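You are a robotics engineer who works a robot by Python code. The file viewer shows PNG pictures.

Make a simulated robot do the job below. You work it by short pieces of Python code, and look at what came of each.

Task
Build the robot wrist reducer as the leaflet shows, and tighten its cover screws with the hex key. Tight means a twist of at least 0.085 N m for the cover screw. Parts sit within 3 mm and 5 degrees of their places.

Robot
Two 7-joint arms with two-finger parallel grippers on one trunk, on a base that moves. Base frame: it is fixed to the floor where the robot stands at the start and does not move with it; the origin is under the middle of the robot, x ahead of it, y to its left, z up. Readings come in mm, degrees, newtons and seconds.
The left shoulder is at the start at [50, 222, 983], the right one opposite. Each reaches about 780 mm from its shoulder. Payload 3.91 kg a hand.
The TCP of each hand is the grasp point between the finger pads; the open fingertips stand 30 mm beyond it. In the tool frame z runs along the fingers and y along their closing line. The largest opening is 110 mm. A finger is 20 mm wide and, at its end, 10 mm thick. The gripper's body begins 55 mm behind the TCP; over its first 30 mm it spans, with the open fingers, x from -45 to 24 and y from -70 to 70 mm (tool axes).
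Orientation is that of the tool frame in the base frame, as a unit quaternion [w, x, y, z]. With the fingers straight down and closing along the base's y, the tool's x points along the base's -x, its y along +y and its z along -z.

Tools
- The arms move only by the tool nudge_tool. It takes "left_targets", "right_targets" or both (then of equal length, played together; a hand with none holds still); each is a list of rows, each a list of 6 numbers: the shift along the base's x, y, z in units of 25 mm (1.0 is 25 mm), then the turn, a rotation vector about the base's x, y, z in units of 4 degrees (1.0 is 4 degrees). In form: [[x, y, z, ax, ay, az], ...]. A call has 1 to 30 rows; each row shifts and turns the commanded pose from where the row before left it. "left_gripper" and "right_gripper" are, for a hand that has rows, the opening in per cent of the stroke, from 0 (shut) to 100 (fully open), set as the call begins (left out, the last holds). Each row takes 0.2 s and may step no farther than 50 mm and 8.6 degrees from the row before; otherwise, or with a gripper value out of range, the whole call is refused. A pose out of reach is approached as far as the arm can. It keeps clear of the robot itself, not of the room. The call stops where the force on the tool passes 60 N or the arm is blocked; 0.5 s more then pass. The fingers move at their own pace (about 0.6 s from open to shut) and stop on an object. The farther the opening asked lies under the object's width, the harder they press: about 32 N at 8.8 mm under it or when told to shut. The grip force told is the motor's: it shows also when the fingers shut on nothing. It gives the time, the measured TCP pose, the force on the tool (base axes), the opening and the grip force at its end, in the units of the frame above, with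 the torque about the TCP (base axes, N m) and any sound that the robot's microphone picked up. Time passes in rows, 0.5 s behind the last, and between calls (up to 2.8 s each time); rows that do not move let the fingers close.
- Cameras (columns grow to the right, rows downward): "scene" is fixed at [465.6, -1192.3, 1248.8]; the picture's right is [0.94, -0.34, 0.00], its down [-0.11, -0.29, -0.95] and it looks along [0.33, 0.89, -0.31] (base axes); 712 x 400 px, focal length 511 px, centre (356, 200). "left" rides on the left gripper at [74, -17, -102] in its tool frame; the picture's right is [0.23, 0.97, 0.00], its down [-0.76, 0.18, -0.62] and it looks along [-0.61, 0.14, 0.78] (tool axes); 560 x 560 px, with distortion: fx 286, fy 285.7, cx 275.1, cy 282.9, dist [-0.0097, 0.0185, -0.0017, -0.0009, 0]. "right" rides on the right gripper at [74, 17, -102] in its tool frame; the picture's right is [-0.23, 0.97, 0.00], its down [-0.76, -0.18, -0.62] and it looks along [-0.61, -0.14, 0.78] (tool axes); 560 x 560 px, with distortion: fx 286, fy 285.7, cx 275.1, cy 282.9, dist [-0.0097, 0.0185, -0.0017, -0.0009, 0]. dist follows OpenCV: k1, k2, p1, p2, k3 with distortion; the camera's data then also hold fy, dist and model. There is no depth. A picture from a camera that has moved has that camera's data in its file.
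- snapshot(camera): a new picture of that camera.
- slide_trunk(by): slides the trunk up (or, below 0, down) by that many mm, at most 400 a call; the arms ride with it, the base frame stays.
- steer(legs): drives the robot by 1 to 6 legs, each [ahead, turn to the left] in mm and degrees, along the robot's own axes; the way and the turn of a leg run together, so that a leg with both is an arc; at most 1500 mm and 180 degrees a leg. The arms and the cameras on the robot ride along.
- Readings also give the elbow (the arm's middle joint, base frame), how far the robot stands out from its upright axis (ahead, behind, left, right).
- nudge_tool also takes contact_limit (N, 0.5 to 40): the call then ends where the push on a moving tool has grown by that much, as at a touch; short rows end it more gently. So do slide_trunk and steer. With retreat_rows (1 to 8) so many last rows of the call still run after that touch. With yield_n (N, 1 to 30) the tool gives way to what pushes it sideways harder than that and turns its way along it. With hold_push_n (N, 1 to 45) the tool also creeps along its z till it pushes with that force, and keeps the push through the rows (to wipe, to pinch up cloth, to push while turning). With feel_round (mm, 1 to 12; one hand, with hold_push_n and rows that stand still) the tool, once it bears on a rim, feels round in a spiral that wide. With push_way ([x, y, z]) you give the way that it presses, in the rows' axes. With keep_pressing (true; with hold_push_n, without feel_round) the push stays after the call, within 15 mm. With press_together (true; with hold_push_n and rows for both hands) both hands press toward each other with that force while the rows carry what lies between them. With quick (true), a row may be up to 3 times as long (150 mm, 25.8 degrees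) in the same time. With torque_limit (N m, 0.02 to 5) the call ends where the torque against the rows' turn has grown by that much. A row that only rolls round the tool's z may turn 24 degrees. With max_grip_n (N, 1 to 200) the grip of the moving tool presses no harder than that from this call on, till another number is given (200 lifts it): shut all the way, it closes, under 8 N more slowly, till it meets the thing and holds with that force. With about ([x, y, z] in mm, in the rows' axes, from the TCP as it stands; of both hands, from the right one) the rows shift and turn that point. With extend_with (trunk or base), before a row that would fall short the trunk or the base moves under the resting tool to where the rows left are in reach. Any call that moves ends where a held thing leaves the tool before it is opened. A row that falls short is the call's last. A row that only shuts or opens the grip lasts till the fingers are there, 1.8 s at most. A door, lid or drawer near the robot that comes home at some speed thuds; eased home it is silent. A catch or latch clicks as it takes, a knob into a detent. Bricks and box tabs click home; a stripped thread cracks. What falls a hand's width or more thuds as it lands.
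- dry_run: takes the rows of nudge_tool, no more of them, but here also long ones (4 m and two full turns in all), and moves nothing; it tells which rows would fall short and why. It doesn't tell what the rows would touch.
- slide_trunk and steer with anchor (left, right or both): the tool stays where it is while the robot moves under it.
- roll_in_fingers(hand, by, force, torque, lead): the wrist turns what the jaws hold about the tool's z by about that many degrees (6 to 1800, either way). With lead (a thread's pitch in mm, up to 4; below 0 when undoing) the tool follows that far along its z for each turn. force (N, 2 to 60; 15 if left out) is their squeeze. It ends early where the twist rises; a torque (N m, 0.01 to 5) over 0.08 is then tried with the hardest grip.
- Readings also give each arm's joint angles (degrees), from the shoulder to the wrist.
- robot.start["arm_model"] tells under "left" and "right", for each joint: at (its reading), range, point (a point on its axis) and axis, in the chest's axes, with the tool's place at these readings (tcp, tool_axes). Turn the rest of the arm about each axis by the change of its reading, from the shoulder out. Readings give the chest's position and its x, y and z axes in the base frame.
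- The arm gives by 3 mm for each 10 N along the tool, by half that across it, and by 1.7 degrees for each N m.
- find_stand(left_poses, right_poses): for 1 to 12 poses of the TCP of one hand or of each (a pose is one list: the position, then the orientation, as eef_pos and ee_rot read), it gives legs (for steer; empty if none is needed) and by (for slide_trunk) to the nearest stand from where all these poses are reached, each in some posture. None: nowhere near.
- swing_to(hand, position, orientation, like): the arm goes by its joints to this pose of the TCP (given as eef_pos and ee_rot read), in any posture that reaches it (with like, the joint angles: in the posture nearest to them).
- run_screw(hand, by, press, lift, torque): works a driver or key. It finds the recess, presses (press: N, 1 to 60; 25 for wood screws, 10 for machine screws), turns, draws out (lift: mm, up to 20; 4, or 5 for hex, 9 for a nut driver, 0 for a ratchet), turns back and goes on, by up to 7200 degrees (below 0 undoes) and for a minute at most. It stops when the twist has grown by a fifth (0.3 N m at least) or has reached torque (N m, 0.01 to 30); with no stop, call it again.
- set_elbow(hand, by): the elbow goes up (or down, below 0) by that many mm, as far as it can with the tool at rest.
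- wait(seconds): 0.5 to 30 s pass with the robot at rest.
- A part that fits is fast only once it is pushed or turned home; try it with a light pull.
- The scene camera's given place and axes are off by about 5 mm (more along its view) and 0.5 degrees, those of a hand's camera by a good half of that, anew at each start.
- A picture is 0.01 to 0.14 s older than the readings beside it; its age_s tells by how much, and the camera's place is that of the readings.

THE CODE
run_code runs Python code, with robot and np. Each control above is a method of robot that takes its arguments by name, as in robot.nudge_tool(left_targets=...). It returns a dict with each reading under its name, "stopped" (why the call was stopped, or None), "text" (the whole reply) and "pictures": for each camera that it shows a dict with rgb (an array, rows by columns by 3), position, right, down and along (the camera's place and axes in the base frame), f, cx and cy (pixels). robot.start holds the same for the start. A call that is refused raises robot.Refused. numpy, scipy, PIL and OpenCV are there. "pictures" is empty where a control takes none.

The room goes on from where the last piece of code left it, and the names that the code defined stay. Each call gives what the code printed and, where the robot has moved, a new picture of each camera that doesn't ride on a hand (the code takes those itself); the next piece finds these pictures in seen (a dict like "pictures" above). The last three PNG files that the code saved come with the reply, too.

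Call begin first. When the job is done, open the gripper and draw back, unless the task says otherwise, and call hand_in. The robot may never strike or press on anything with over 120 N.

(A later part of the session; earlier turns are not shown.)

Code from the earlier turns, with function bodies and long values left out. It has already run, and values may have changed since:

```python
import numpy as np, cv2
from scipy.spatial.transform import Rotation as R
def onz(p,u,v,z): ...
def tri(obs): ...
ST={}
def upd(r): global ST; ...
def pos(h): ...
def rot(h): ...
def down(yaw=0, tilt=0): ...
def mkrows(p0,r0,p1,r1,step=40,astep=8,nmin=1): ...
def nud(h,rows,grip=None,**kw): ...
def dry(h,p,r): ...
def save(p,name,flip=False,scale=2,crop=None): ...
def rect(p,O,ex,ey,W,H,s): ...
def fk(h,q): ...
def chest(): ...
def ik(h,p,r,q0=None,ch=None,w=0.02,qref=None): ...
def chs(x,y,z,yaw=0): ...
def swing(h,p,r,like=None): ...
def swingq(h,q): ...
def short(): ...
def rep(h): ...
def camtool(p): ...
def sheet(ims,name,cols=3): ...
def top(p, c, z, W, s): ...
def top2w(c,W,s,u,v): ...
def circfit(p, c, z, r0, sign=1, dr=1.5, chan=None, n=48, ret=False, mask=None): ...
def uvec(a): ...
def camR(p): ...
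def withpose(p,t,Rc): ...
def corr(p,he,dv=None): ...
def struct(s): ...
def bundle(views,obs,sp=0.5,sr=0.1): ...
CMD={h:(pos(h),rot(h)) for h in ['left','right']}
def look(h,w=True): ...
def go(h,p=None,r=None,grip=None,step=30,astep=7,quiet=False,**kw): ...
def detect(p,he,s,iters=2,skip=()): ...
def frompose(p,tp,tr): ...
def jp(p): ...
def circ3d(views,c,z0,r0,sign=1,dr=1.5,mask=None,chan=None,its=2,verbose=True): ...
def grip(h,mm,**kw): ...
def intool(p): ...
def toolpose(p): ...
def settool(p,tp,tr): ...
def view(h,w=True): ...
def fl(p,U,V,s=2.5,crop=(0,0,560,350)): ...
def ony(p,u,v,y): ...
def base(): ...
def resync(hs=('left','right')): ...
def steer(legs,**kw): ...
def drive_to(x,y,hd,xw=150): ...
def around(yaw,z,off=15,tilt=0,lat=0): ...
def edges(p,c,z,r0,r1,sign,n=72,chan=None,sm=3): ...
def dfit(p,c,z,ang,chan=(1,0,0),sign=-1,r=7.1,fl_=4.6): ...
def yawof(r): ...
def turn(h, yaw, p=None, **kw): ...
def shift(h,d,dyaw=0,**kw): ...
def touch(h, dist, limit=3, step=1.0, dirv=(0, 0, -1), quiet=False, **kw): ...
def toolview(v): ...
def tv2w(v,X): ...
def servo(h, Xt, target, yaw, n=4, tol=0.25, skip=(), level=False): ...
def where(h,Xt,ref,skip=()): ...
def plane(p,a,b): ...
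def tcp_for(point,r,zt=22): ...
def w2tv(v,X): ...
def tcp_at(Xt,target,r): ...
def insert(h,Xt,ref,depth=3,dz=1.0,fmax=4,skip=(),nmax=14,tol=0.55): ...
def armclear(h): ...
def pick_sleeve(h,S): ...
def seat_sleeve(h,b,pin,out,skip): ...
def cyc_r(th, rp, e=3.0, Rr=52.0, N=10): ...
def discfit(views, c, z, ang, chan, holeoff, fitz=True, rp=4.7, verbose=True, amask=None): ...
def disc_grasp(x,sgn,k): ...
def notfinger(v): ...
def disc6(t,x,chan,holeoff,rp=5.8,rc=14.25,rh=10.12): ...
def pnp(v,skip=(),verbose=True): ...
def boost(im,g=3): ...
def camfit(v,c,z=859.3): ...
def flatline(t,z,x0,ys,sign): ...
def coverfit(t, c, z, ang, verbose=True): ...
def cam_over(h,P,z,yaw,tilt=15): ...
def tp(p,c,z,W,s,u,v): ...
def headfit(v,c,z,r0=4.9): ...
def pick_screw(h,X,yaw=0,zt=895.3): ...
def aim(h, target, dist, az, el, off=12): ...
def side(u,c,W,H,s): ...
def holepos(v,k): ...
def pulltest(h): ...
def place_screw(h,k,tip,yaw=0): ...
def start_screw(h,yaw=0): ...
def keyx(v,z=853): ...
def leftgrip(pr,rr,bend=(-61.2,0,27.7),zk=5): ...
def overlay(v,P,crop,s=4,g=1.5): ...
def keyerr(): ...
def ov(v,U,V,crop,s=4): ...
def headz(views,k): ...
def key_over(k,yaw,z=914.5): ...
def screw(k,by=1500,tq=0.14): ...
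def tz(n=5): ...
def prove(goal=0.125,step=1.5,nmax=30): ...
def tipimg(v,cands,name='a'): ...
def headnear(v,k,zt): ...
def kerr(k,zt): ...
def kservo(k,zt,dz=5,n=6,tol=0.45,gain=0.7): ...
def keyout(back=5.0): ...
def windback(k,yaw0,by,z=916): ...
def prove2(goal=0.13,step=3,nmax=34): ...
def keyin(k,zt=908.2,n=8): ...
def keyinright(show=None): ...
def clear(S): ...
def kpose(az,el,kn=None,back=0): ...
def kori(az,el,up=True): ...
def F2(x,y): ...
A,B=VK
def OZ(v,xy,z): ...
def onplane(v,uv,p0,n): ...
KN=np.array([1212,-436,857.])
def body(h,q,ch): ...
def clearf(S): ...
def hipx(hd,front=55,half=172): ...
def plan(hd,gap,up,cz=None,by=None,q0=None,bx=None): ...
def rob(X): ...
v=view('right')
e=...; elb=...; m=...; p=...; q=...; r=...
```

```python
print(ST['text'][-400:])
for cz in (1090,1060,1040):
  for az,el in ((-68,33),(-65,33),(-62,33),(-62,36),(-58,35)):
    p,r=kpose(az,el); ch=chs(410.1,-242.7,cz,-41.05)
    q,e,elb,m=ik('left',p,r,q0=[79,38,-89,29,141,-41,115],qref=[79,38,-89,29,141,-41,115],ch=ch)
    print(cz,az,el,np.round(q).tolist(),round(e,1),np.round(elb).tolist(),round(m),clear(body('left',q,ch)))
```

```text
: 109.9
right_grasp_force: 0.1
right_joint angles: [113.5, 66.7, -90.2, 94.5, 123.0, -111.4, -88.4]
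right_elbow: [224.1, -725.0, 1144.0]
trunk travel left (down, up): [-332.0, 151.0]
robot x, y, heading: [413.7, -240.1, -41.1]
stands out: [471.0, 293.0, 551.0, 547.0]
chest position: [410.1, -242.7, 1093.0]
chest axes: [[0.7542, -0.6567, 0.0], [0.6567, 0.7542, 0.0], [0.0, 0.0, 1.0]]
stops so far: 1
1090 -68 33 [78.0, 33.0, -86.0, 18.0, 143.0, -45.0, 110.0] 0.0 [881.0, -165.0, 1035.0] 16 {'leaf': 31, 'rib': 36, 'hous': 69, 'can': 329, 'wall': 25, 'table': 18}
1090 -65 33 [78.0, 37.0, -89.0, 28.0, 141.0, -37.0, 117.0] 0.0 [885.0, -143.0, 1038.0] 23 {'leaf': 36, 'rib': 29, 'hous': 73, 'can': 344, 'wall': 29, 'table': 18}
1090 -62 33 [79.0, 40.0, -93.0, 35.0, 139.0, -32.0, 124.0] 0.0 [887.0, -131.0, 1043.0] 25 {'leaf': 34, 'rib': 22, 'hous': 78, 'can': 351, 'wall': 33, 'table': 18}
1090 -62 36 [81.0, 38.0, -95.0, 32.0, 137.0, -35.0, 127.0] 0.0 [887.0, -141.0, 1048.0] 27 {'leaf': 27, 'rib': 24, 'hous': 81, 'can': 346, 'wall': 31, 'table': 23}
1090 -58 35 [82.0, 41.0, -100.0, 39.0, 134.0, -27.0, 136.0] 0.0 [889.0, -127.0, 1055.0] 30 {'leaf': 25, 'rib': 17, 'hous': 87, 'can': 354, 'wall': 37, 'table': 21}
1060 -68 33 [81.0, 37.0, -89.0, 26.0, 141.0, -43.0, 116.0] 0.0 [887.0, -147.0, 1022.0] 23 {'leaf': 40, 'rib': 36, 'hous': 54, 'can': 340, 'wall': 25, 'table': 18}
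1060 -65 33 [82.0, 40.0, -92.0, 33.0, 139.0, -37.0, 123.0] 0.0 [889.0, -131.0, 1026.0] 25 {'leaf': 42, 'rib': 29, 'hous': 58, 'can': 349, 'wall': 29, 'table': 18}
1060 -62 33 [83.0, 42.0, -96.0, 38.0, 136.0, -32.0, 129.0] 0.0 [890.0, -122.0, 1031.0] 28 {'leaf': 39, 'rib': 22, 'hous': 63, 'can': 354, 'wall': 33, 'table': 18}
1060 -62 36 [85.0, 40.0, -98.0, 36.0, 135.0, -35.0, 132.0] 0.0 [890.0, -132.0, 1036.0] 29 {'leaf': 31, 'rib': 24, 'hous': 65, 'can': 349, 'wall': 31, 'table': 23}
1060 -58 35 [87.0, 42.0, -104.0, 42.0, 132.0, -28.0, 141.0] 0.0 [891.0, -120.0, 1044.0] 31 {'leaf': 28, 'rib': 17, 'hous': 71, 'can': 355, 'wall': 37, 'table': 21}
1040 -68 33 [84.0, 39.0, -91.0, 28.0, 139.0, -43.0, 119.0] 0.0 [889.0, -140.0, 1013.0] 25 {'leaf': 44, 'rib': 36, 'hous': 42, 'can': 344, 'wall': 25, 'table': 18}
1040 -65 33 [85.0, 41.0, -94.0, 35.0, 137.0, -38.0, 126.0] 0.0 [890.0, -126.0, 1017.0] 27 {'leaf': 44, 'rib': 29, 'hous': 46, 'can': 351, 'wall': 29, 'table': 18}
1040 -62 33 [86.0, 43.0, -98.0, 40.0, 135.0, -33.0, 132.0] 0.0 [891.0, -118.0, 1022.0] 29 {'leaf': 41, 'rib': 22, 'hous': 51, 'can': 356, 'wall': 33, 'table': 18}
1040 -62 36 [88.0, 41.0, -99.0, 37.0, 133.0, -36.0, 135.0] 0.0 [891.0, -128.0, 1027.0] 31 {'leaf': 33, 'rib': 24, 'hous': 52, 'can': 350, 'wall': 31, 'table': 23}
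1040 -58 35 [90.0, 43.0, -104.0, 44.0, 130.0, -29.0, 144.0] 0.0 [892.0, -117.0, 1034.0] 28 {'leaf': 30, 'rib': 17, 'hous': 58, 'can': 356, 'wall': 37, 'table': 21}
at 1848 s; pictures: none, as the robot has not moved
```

```python
r=upd(robot.slide_trunk(by=1072-chest()[0][2])); resync()
def lstat(): 
    q=np.array(ST['left_joint angles']); print('   q',np.round(q).astype(int).tolist(),'elb',ST['left_elbow'],'ch',chest()[0][2],clear(body('left',q,chest())))
pr=np.array([1030,-60,1080.]); r0=kori(-65,38,False)
go('left',pr,r0,grip=46/1.1); lstat()
q=np.array(ST['left_joint angles'])
for sg in (1,-1):
    qq,e,elb,m=ik('left',pr,r0*R.from_euler('z',sg*30,degrees=True),q0=q,qref=q); print(sg,np.round(qq))
sg=1 if qq[6]<q[6] else -1
for a in (60,120,180):
    qq=q.copy(); qq[6]+=a; print(a,clear(body('left',qq,chest())))
for a in (60,120,180): go('left',pr,r0*R.from_euler('z',sg*a,degrees=True),quiet=True); lstat()
p,r=kpose(-65,34,back=300); go('left',p,r,step=15); lstat(); v=view('left'); save(v,'a')
```

```text
left t=1850.3 pos=[1030.3  -58.3 1081.1] ypr=[-64.85 -52.08  -0.1 ] F=[1.4, 0.6, -0.9] T=[0.0, 0.0, -0.03] w=46.1 g=0.2 stop=None
   q [96, 109, -69, 92, 122, -75, -38] elb [722.6, 162.4, 1068.4] ch 1070.5 {'leaf': 219, 'rib': 309, 'hous': 141, 'can': 378, 'wall': 195, 'table': 164}
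1 [ 99. 109. -71.  92. 120. -76. -67.]
-1 [ 92. 110. -67.  92. 123. -74.  -8.]
60 {'leaf': 223, 'rib': 313, 'hous': 141, 'can': 378, 'wall': 206, 'table': 164}
120 {'leaf': 228, 'rib': 326, 'hous': 141, 'can': 378, 'wall': 191, 'table': 164}
180 {'leaf': 230, 'rib': 317, 'hous': 141, 'can': 378, 'wall': 200, 'table': 164}
   q [88, 110, -64, 92, 125, -73, 20] elb [717.4, 162.9, 1079.8] ch 1068.3 {'leaf': 222, 'rib': 313, 'hous': 141, 'can': 379, 'wall': 206, 'table': 163}
   q [79, 112, -59, 92, 129, -70, 79] elb [709.8, 167.1, 1095.1] ch 1066.2 {'leaf': 228, 'rib': 326, 'hous': 140, 'can': 378, 'wall': 192, 'table': 161}
   q [67, 115, -54, 92, 136, -66, 134] elb [701.0, 163.5, 1119.2] ch 1066.2 {'leaf': 230, 'rib': 317, 'hous': 140, 'can': 378, 'wall': 201, 'table': 161}
left t=1859.7 pos=[1099.  -193.1 1045.6] ypr=[114.95  55.97   0.12] F=[1.2, -0.2, -0.1] T=[-0.01, 0.0, 0.0] w=46.1 g=0.1 stop=None
   q [59, 90, -44, 88, 116, -56, 148] elb [807.7, 104.2, 1075.7] ch 1066.2 {'leaf': 84, 'rib': 175, 'hous': 126, 'can': 378, 'wall': 133, 'table': 161}
at 1860 s; pictures: scene, a.png
```

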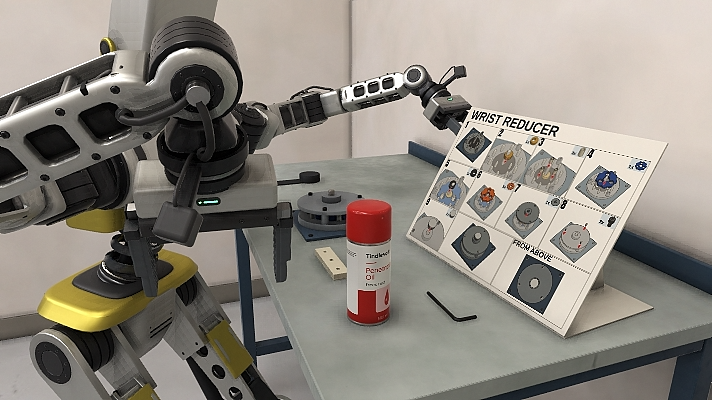

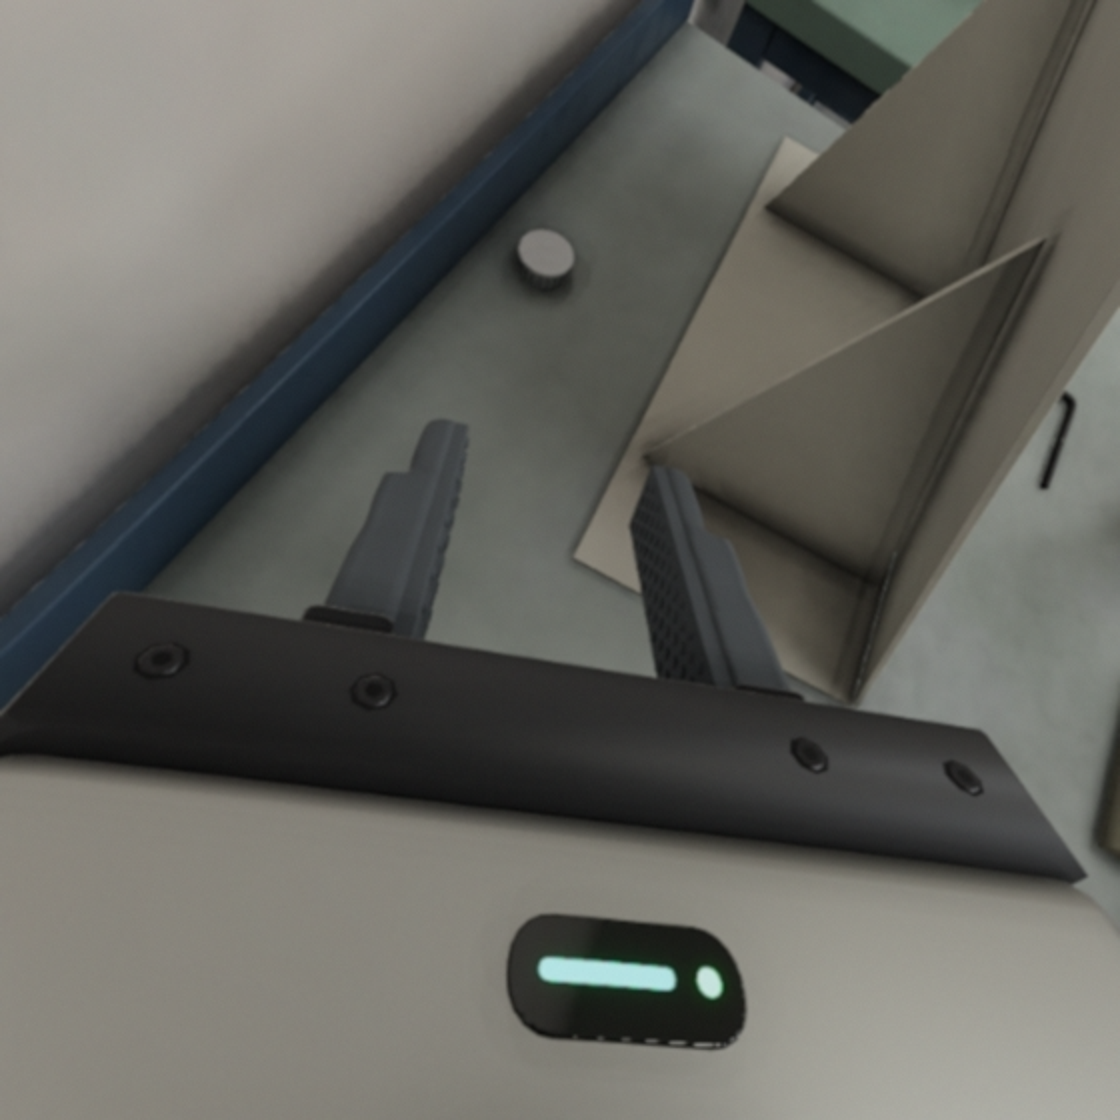

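```python
V1=v
def knobfit(v,z,c=None,r0=15):
    c=KN if c is None else c
    az=np.degrees(np.arctan2(c[1]-v['position'][1],c[0]-v['position'][0]))
    f=circfit(v,c,z,r0,1,dr=4)
    return None if f is None else circfit(v,np.r_[f[0],0],z,f[1],1,dr=1.5)
for z in (862,864,866): 
    c=onz(v,272.5,126.5,z); print(z,c,knobfit(v,z,c))
print('rib top',onplane(v,(522.5,119),pr_:=np.array([1088,-359,853.]),np.array([-0.11,0.994,0])), 'base corner',onz(v,287,277.5,853))
for back,dx in ((220,20),(150,12)):
    p,r=kpose(-65,34,back=back); ok=go('left',p+[dx,0,0],r,step=10,contact_limit=4); lstat()
    if not ok: break
V2=view('left'); save(V2,'a')
```

```text
862 [1216.86 -437.36  862.  ] (array([1217.21, -438.52]), np.float64(18.95704887953978), 0.10018670227577076)
864 [1216.07 -435.44  864.  ] (array([1216.43, -436.6 ]), np.float64(18.830404410089084), 0.09865806895127349)
866 [1215.29 -433.52  866.  ] (array([1215.64, -434.67]), np.float64(18.708656482365075), 0.0950200186802661)
rib top [1027.04 -365.75 1055.32] base corner [1088.26 -272.11  853.  ]
left t=1864.1 pos=[1147.  -251.6 1000.9] ypr=[114.9   56.06   0.03] F=[-0.4, 0.3, 0.6] T=[0.02, 0.01, 0.01] w=46.1 g=0.1 stop=None
   q [61, 74, -45, 76, 106, -55, 147] elb [848.0, 48.8, 1036.6] ch 1069.8 {'leaf': 55, 'rib': 124, 'hous': 99, 'can': 379, 'wall': 85, 'table': 132}
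left t=1867.2 pos=[1163.  -304.5  961.6] ypr=[114.9   56.06   0.03] F=[0.4, -0.5, -0.1] T=[0.0, -0.01, -0.01] w=46.1 g=0.0 stop=None
   q [66, 66, -52, 69, 102, -50, 147] elb [865.1, 7.5, 1021.8] ch 1067.3 {'leaf': 55, 'rib': 80, 'hous': 79, 'can': 378, 'wall': 68, 'table': 103}
at 1868 s; pictures: scene, a.png
```

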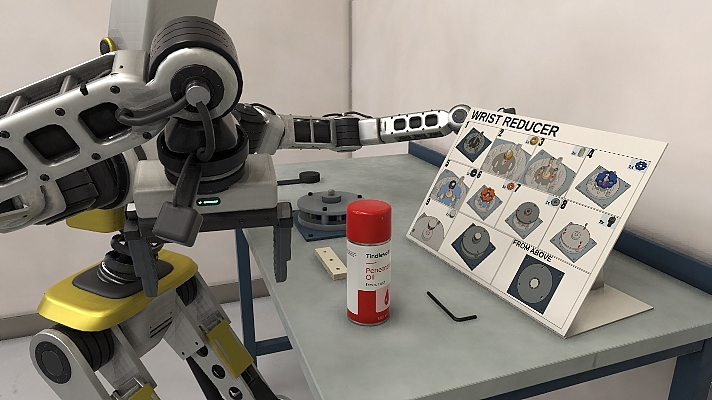

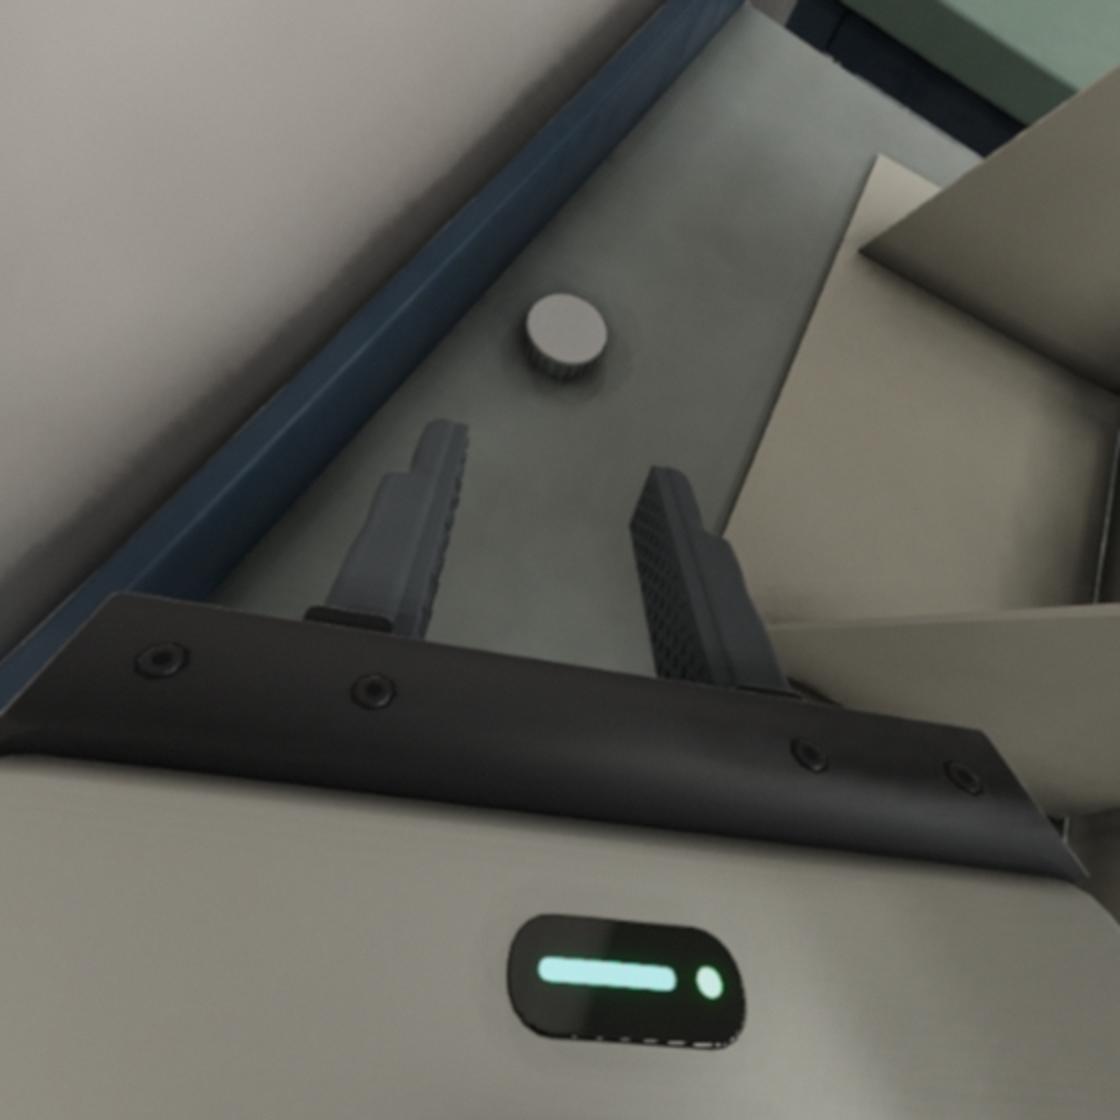

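```python
for z in (864,866,868,870,872):
    c=onz(V2,283,164,z); f2=knobfit(V2,z,c,18); f1=knobfit(V1,z,np.r_[f2[0],0],18); print(z,f1[0],round(f1[1],2),f2[0],round(f2[1],2))
print('bottom front',onz(V2,281,190,850.3),'rail foot',onz(V2,225,150,850.3),onz(V2,135,262,850.3))
print(tri([(A,*F2(648,713)),(B,*F2(591,712)),(V1,272.7,126.4),(V2,283,164)]))
KN=np.array([1214,-433,857.])
upd(robot.set_elbow(hand='left',by=30)); lstat()
p,r=kpose(-65,34,back=65); ok=go('left',p+[0,0,3],r,grip=52/1.1,step=8,contact_limit=4); lstat()
V3=view('left'); save(V3,'a')
```

```text
864 [1216.43 -436.6 ] 18.83 [1215.92 -437.23] 18.78
866 [1215.64 -434.68] 18.71 [1215.41 -435.57] 18.61
868 [1214.85 -432.74] 18.58 [1214.91 -433.91] 18.43
870 [1214.07 -430.82] 18.46 [1214.4  -432.27] 18.26
872 [1213.27 -428.89] 18.33 [1213.89 -430.62] 18.09
bottom front [1205.14 -421.64  850.3 ] rail foot [1270.84 -423.38  850.3 ] [1261.74 -288.35  850.3 ]
(array([1215.96, -435.89,  863.95]), [1.63, 1.69, 0.06, 0.67])
   q [79, 68, -73, 69, 113, -44, 144] elb [865.9, 10.9, 1045.9] ch 1067.6 {'leaf': 55, 'rib': 79, 'hous': 96, 'can': 377, 'wall': 68, 'table': 102}
left t=1872.5 pos=[1183.9 -366.2  915.9] ypr=[115.15  56.04   0.16] F=[0.0, -0.8, 0.3] T=[-0.03, 0.02, 0.04] w=52.3 g=0.1 stop=None
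   q [77, 55, -76, 55, 115, -40, 139] elb [887.2, -52.3, 1032.0] ch 1067.5 {'leaf': 68, 'rib': 41, 'hous': 76, 'can': 376, 'wall': 47, 'table': 57}
at 1873 s; pictures: scene, a.png
```

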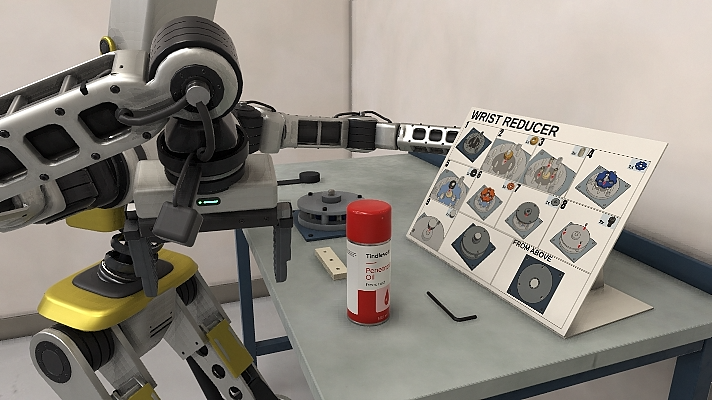

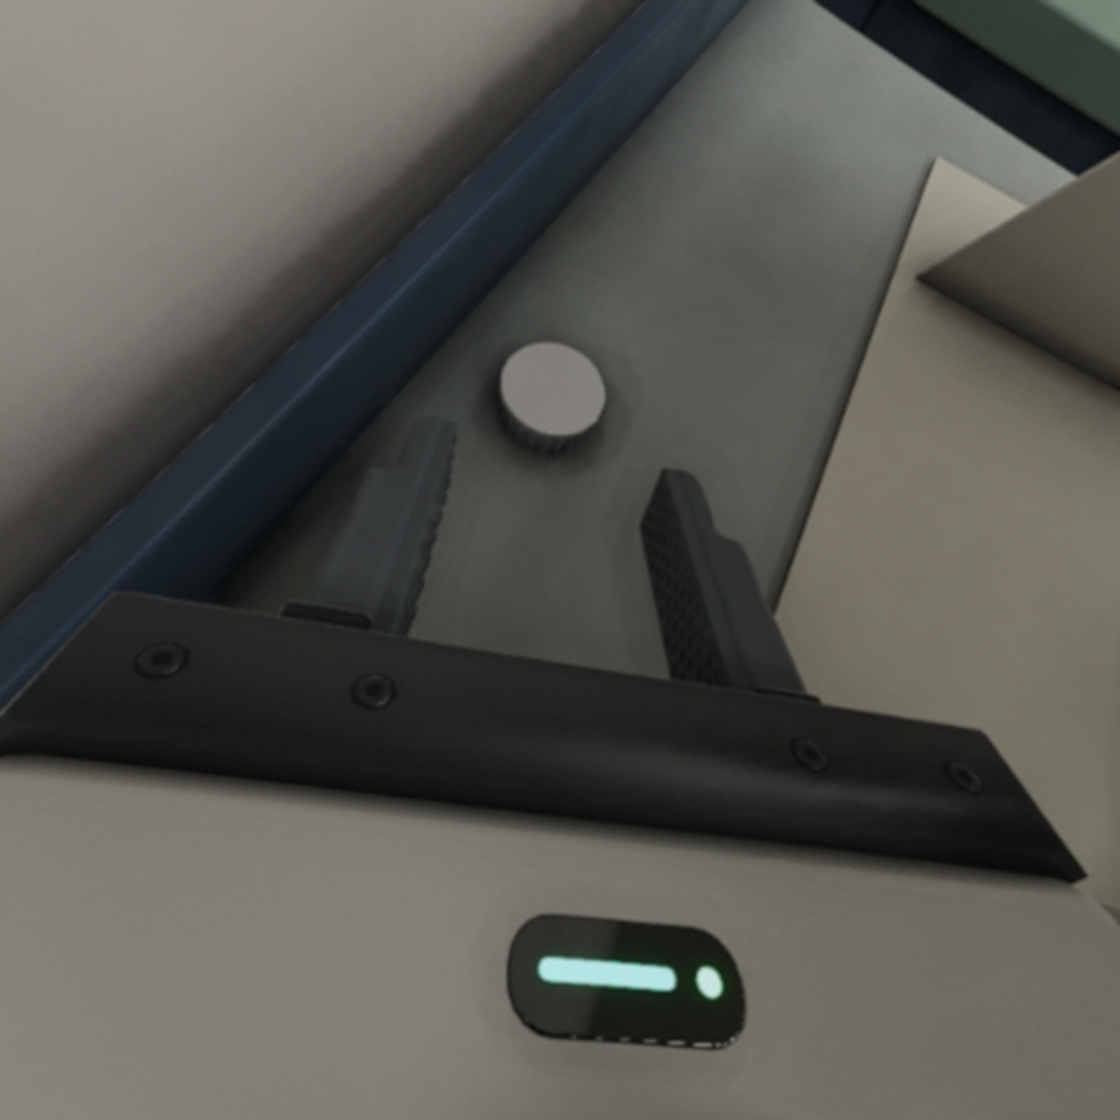

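```python
for z in (863,864,865):
    f=knobfit(V3,z,onz(V3,276,194,z),18.7); print(z,f)
f=knobfit(V3,864,onz(V3,276,194,864),18.7); off=V3['TP']-pos('left'); print(off, 'rail',onz(V3,200,187,850.3),onz(V3,140,258,850.3))
KN=np.r_[f[0],857]
p,r=kpose(-65,34,back=0); q=np.array(ST['left_joint angles']); qq,e,elb,m=ik('left',p,r,q0=q,qref=q); print(np.round(qq),e,elb,clear(body('left',qq,chest())),dry('left',p,r))
p,r=kpose(-65,34,back=25); ok=go('left',p+[0,0,2],r,step=5,contact_limit=3); lstat()
V4=view('left'); save(V4,'a'); f=knobfit(V4,864,KN,18.7); print(f, 'in tool',V4['TR'].inv().apply(np.r_[f[0],857]-V4['TP']))
```

```text
863 (array([1216.28, -437.27]), np.float64(18.79616196125438), 0.09809316957639247)
864 (array([1216.09, -436.59]), np.float64(18.686374388502966), 0.09809316403174861)
865 (array([1215.89, -435.9 ]), np.float64(18.579311903436942), 0.09849857311697008)
[-0.14  1.05  1.2 ] rail [1265.22 -413.98  850.3 ] [1262.5  -347.52  850.3 ]
[ 76.  37. -71.  29. 119. -43. 126.] 0.0002649762913632416 [ 886.72 -143.41 1013.77] {'leaf': 38, 'rib': 33, 'hous': 50, 'can': 342, 'wall': 24, 'table': 20} every row is in reach
left t=1875.2 pos=[1199.7 -399.   891.1] ypr=[115.04  56.03   0.28] F=[0.4, -0.2, 0.6] T=[0.03, 0.0, 0.04] w=52.3 g=0.0 stop=None
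   q [76, 45, -73, 41, 116, -41, 132] elb [888.9, -105.0, 1018.7] ch 1067.5 {'leaf': 55, 'rib': 34, 'hous': 60, 'can': 361, 'wall': 32, 'table': 33}
(array([1215.83, -435.46]), np.float64(18.677127805732006), 0.053245580699938344) in tool [-6.01  0.42 54.18]
at 1876 s; pictures: scene, a.png
```

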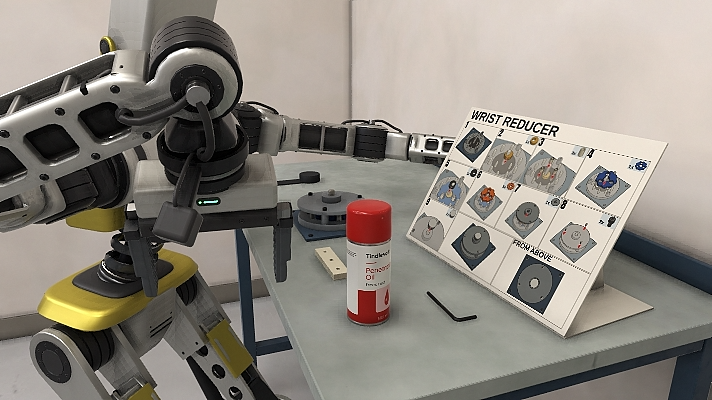

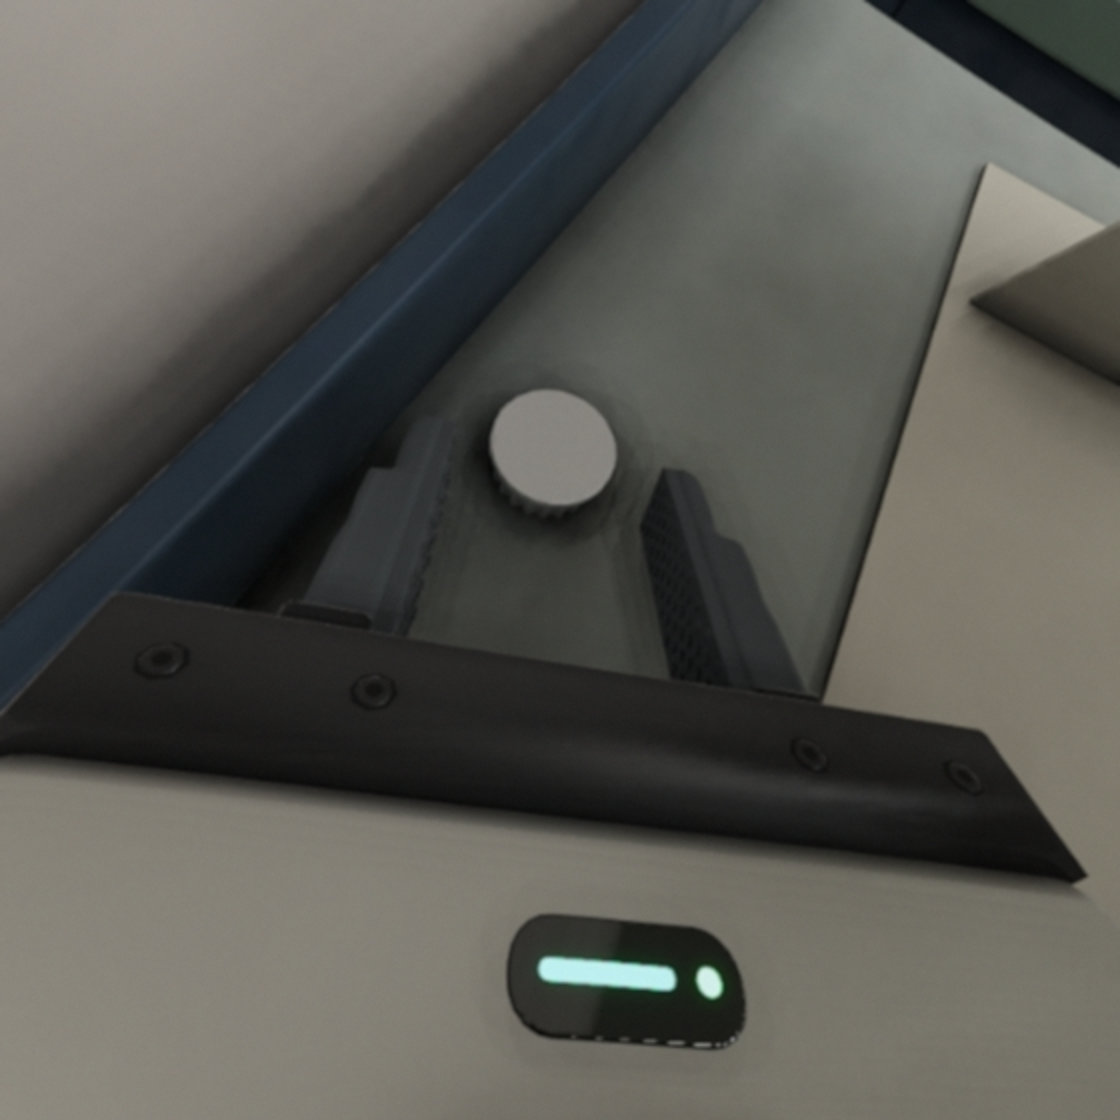

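```python
p0,r0=CMD['left']; p=p0+r0.apply([2.4,0.4,28.9]); print(p, (p+r0.apply([-10,0,30])), dry('left',p,r0))
ok=go('left',p,r0,step=2.5,contact_limit=3); lstat()
V5=view('left'); save(V5,'a'); f=knobfit(V5,864,KN,18.7); print(f, 'in tool',V5['TR'].inv().apply(np.r_[f[0],857]-V5['TP']), 'low corner',V5['TP']+V5['TR'].apply([-10,0,30]))
```

```text
[1209.51 -423.43  879.88] [1217.66 -440.9   854.81] every row is in reach
left t=1878.4 pos=[1209.4 -422.1  877.8] ypr=[115.15  56.04   0.16] F=[0.2, -0.3, -0.9] T=[-0.01, 0.02, -0.03] w=52.3 g=0.0 stop=None
   q [77, 34, -69, 24, 118, -44, 123] elb [882.6, -157.5, 1016.1] ch 1067.5 {'leaf': 31, 'rib': 34, 'hous': 50, 'can': 332, 'wall': 21, 'table': 20}
(array([1215.14, -435.06]), np.float64(18.66234410388478), 0.09573800803271659) in tool [-10.     0.39  25.07] low corner [1217.2  -438.6   854.24]
at 1879 s; pictures: scene, a.png
```

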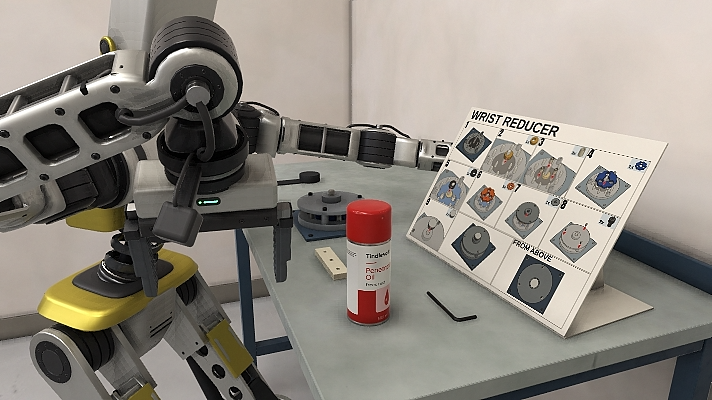

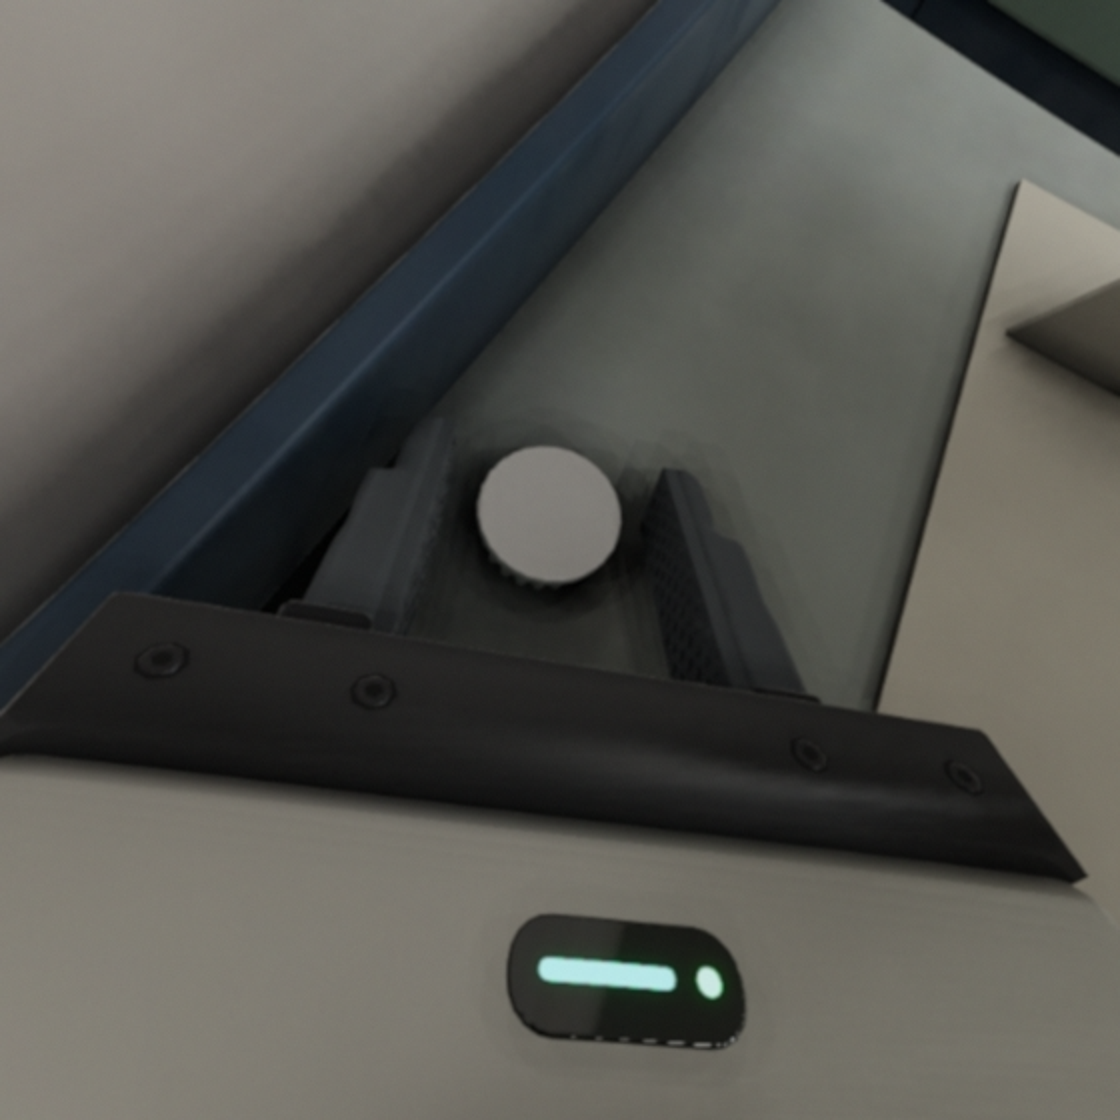

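```python
t=touch('left',2.2,limit=2.5,step=0.55); 
if t: shift('left',[0,0,0.8],quiet=True)
nud('left',[[0]*6]*3,grip=0,max_grip_n=20); upd(robot.wait(seconds=1)); rep('left')
V6=view('left'); save(V6,'a'); f=knobfit(V6,864,KN,18.7); KT=V6['TR'].inv().apply(np.r_[f[0],864]-V6['TP']); KR=V6['TR']; print(f,'top in tool',KT,'low corner',V6['TP']+V6['TR'].apply([-10,0,30]))
p0,r0=CMD['left']; go('left',p0+r0.apply([0,0,-12])+[0,0,6],r0,step=3,contact_limit=4); lstat()
V7=view('left'); save(V7,'b')
```

```text
left t=1880.2 pos=[1211.  -422.   877.6] ypr=[114.95  55.97   0.12] F=[-0.4, 1.1, 0.3] T=[0.01, 0.03, 0.01] w=52.3 g=0.0 stop=None
left t=1882.8 pos=[1211.  -422.   877.4] ypr=[114.95  55.97   0.12] F=[-0.6, 0.4, -0.9] T=[0.06, 0.01, 0.02] w=35.6 g=17.4 stop=None
(array([1216.24, -435.85]), np.float64(18.706414211063926), 0.0748899008906534) top in tool [-3.02  0.47 20.35] low corner [1218.38 -439.38  852.81]
left t=1884.9 pos=[1206.4 -413.3  888.3] ypr=[114.95  55.97   0.12] F=[0.3, 0.4, -0.1] T=[0.01, 0.0, -0.02] w=35.6 g=17.5 stop=None
   q [76, 39, -71, 32, 116, -43, 128] elb [885.2, -132.2, 1019.9] ch 1067.5 {'leaf': 42, 'rib': 37, 'hous': 54, 'can': 348, 'wall': 25, 'table': 30}
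at 1885 s; pictures: scene, a.png, b.png
```

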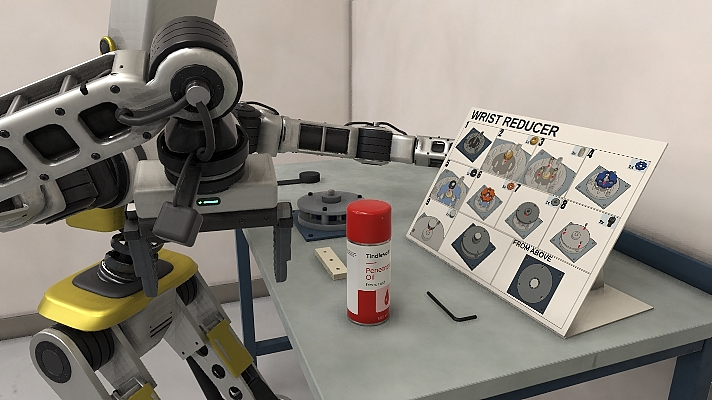

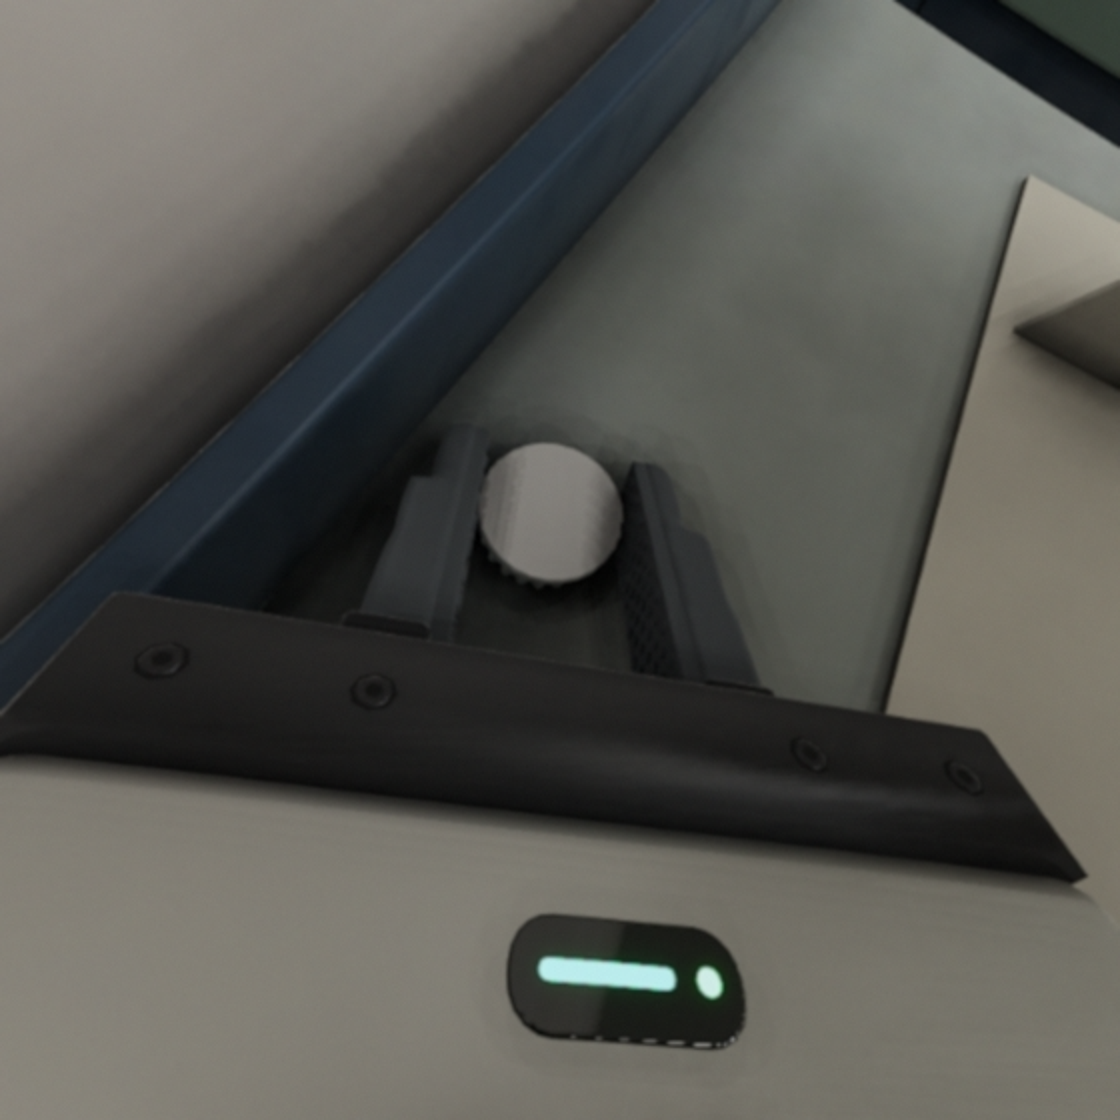

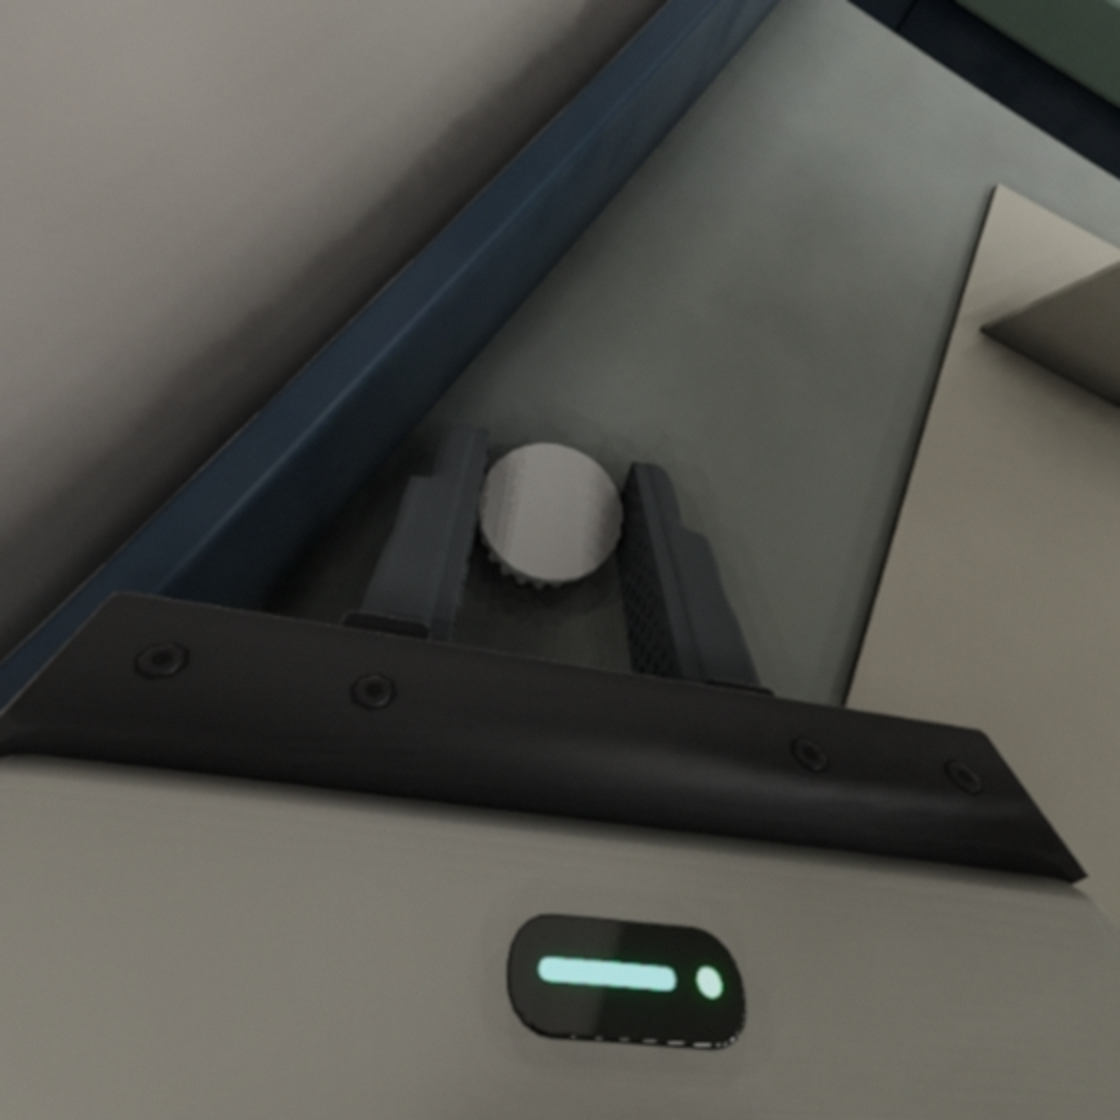

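```python
for back,d in ((65,[0,0,4]),(150,[10,0,0]),(220,[18,0,0]),(300,[0,0,0])):
    p,r=kpose(-65,34,back=back); ok=go('left',p+d,r,step=10,contact_limit=4,quiet=True); lstat()
    if not ok: break
    if ST['left_elbow'][2]<1025: upd(robot.set_elbow(hand='left',by=25)); lstat()
if ok: go('left',[1040,-70,1080],r,step=12); lstat()
v=view('left'); save(v,'a')
```

```text
q [78, 54, -76, 54, 115, -41, 139] elb [885.7, -56.1, 1033.6] ch 1066.6 {'leaf': 67, 'rib': 42, 'hous': 77, 'can': 376, 'wall': 45, 'table': 59}
   q [80, 68, -75, 68, 114, -45, 143] elb [869.8, 7.7, 1047.2] ch 1066.6 {'leaf': 59, 'rib': 82, 'hous': 96, 'can': 377, 'wall': 64, 'table': 102}
   q [82, 77, -72, 75, 115, -50, 144] elb [845.3, 55.0, 1061.6] ch 1066.6 {'leaf': 57, 'rib': 124, 'hous': 111, 'can': 377, 'wall': 82, 'table': 140}
   q [84, 90, -68, 86, 116, -56, 148] elb [801.1, 105.3, 1070.1] ch 1066.6 {'leaf': 84, 'rib': 177, 'hous': 125, 'can': 377, 'wall': 128, 'table': 162}
left t=1901.6 pos=[1039.   -68.1 1076.5] ypr=[114.9   56.06   0.03] F=[0.3, -0.4, 1.0] T=[0.05, 0.0, 0.01] w=35.6 g=17.4 stop=None
   q [87, 110, -66, 92, 128, -68, 138] elb [722.6, 161.3, 1075.7] ch 1063.8 {'leaf': 221, 'rib': 309, 'hous': 137, 'can': 378, 'wall': 193, 'table': 159}
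at 1902 s; pictures: scene, a.png
```

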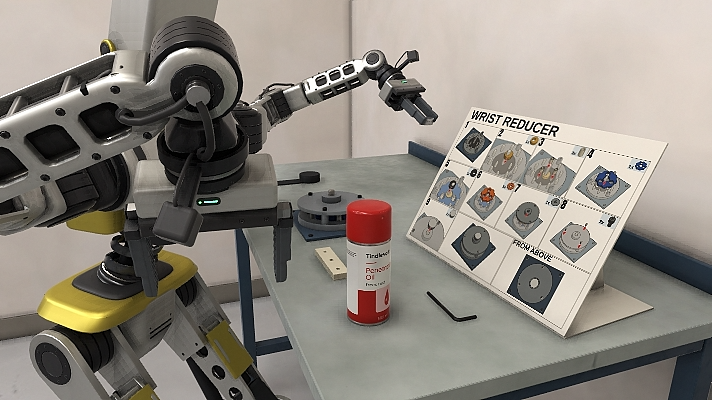

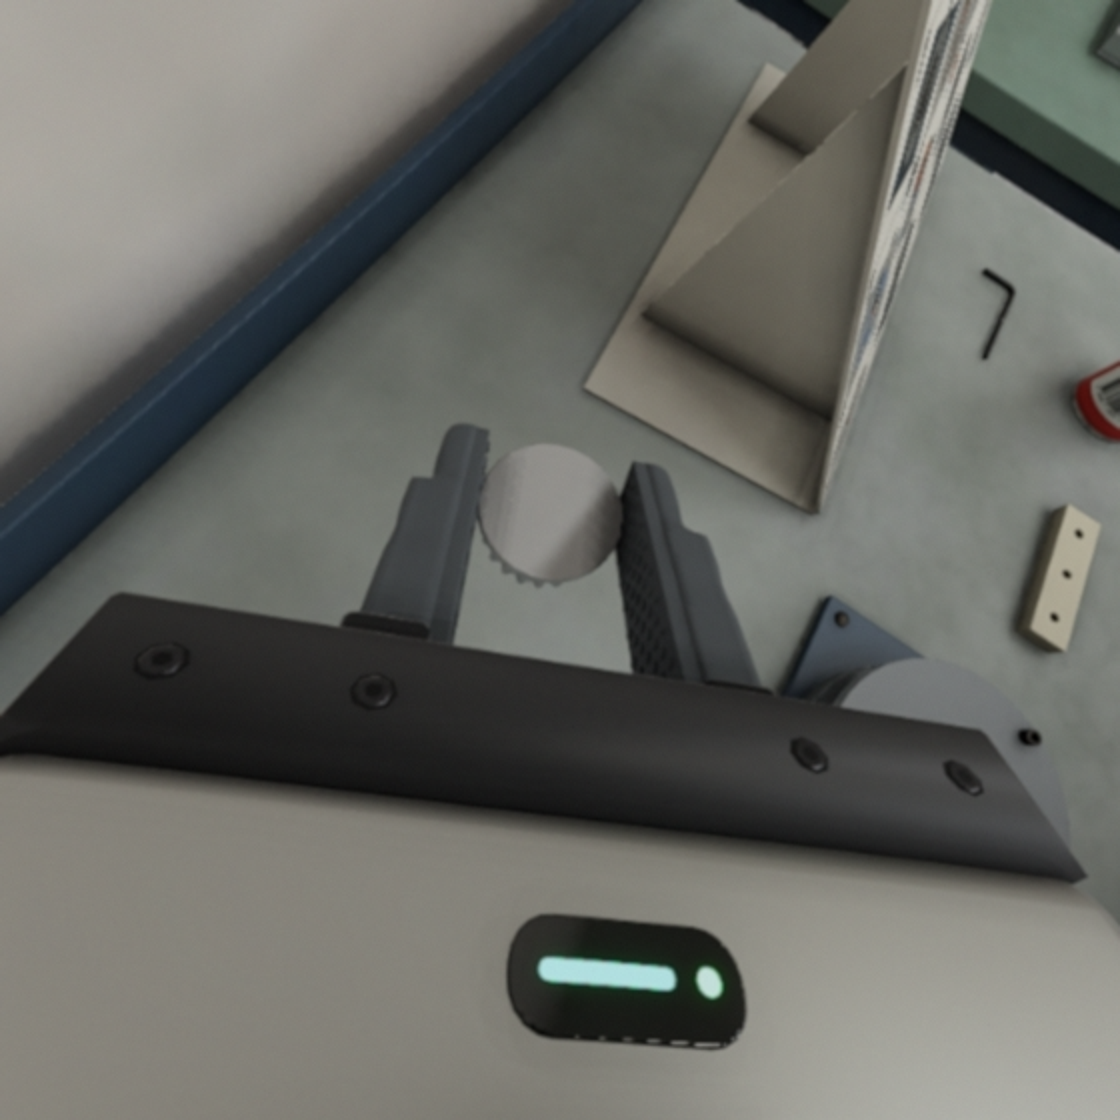

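```python
r=kori(-60,34); tgt=np.array([1000,-40,864.]); p=tgt-r.apply(KT)
q=np.array(ST['left_joint angles']); qq,e,elb,m=ik('left',p,r,q0=q,qref=q); print(np.round(qq),round(e,2),elb,round(m),clear(body('left',qq,chest())),dry('left',p,r))
go('left',p+[0,0,90],r,step=15); lstat()
if ST['left_elbow'][2]<1060: upd(robot.set_elbow(hand='left',by=1080-ST['left_elbow'][2])); lstat()
go('left',p+[0,0,10],r,step=10,contact_limit=4); lstat()
```

```text
[  91.  125. -106.  103.  139.  -41.  109.] 0.0 [ 644.7   186.64 1054.35] 22 {'leaf': 257, 'rib': 342, 'hous': 110, 'can': 378, 'wall': 244, 'table': 19} every row is in reach
left t=1904.3 pos=[994.6 -26.1 966. ] ypr=[120.18  56.19   0.33] F=[0.3, -0.3, 0.1] T=[-0.02, -0.04, -0.01] w=35.6 g=18.1 stop=None
   q [91, 127, -89, 105, 133, -52, 125] elb [638.3, 188.4, 1061.8] ch 1063.8 {'leaf': 260, 'rib': 346, 'hous': 133, 'can': 378, 'wall': 243, 'table': 107}
left t=1908.0 pos=[992.6 -24.  885.6] ypr=[120.08  56.08   0.33] F=[1.1, 0.5, -0.5] T=[-0.02, 0.02, 0.0] w=35.6 g=17.7 stop=None
   q [95, 126, -104, 104, 135, -45, 114] elb [641.2, 181.9, 1040.1] ch 1058.0 {'leaf': 258, 'rib': 344, 'hous': 113, 'can': 377, 'wall': 244, 'table': 26}
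at 1908 s; pictures: scene
```

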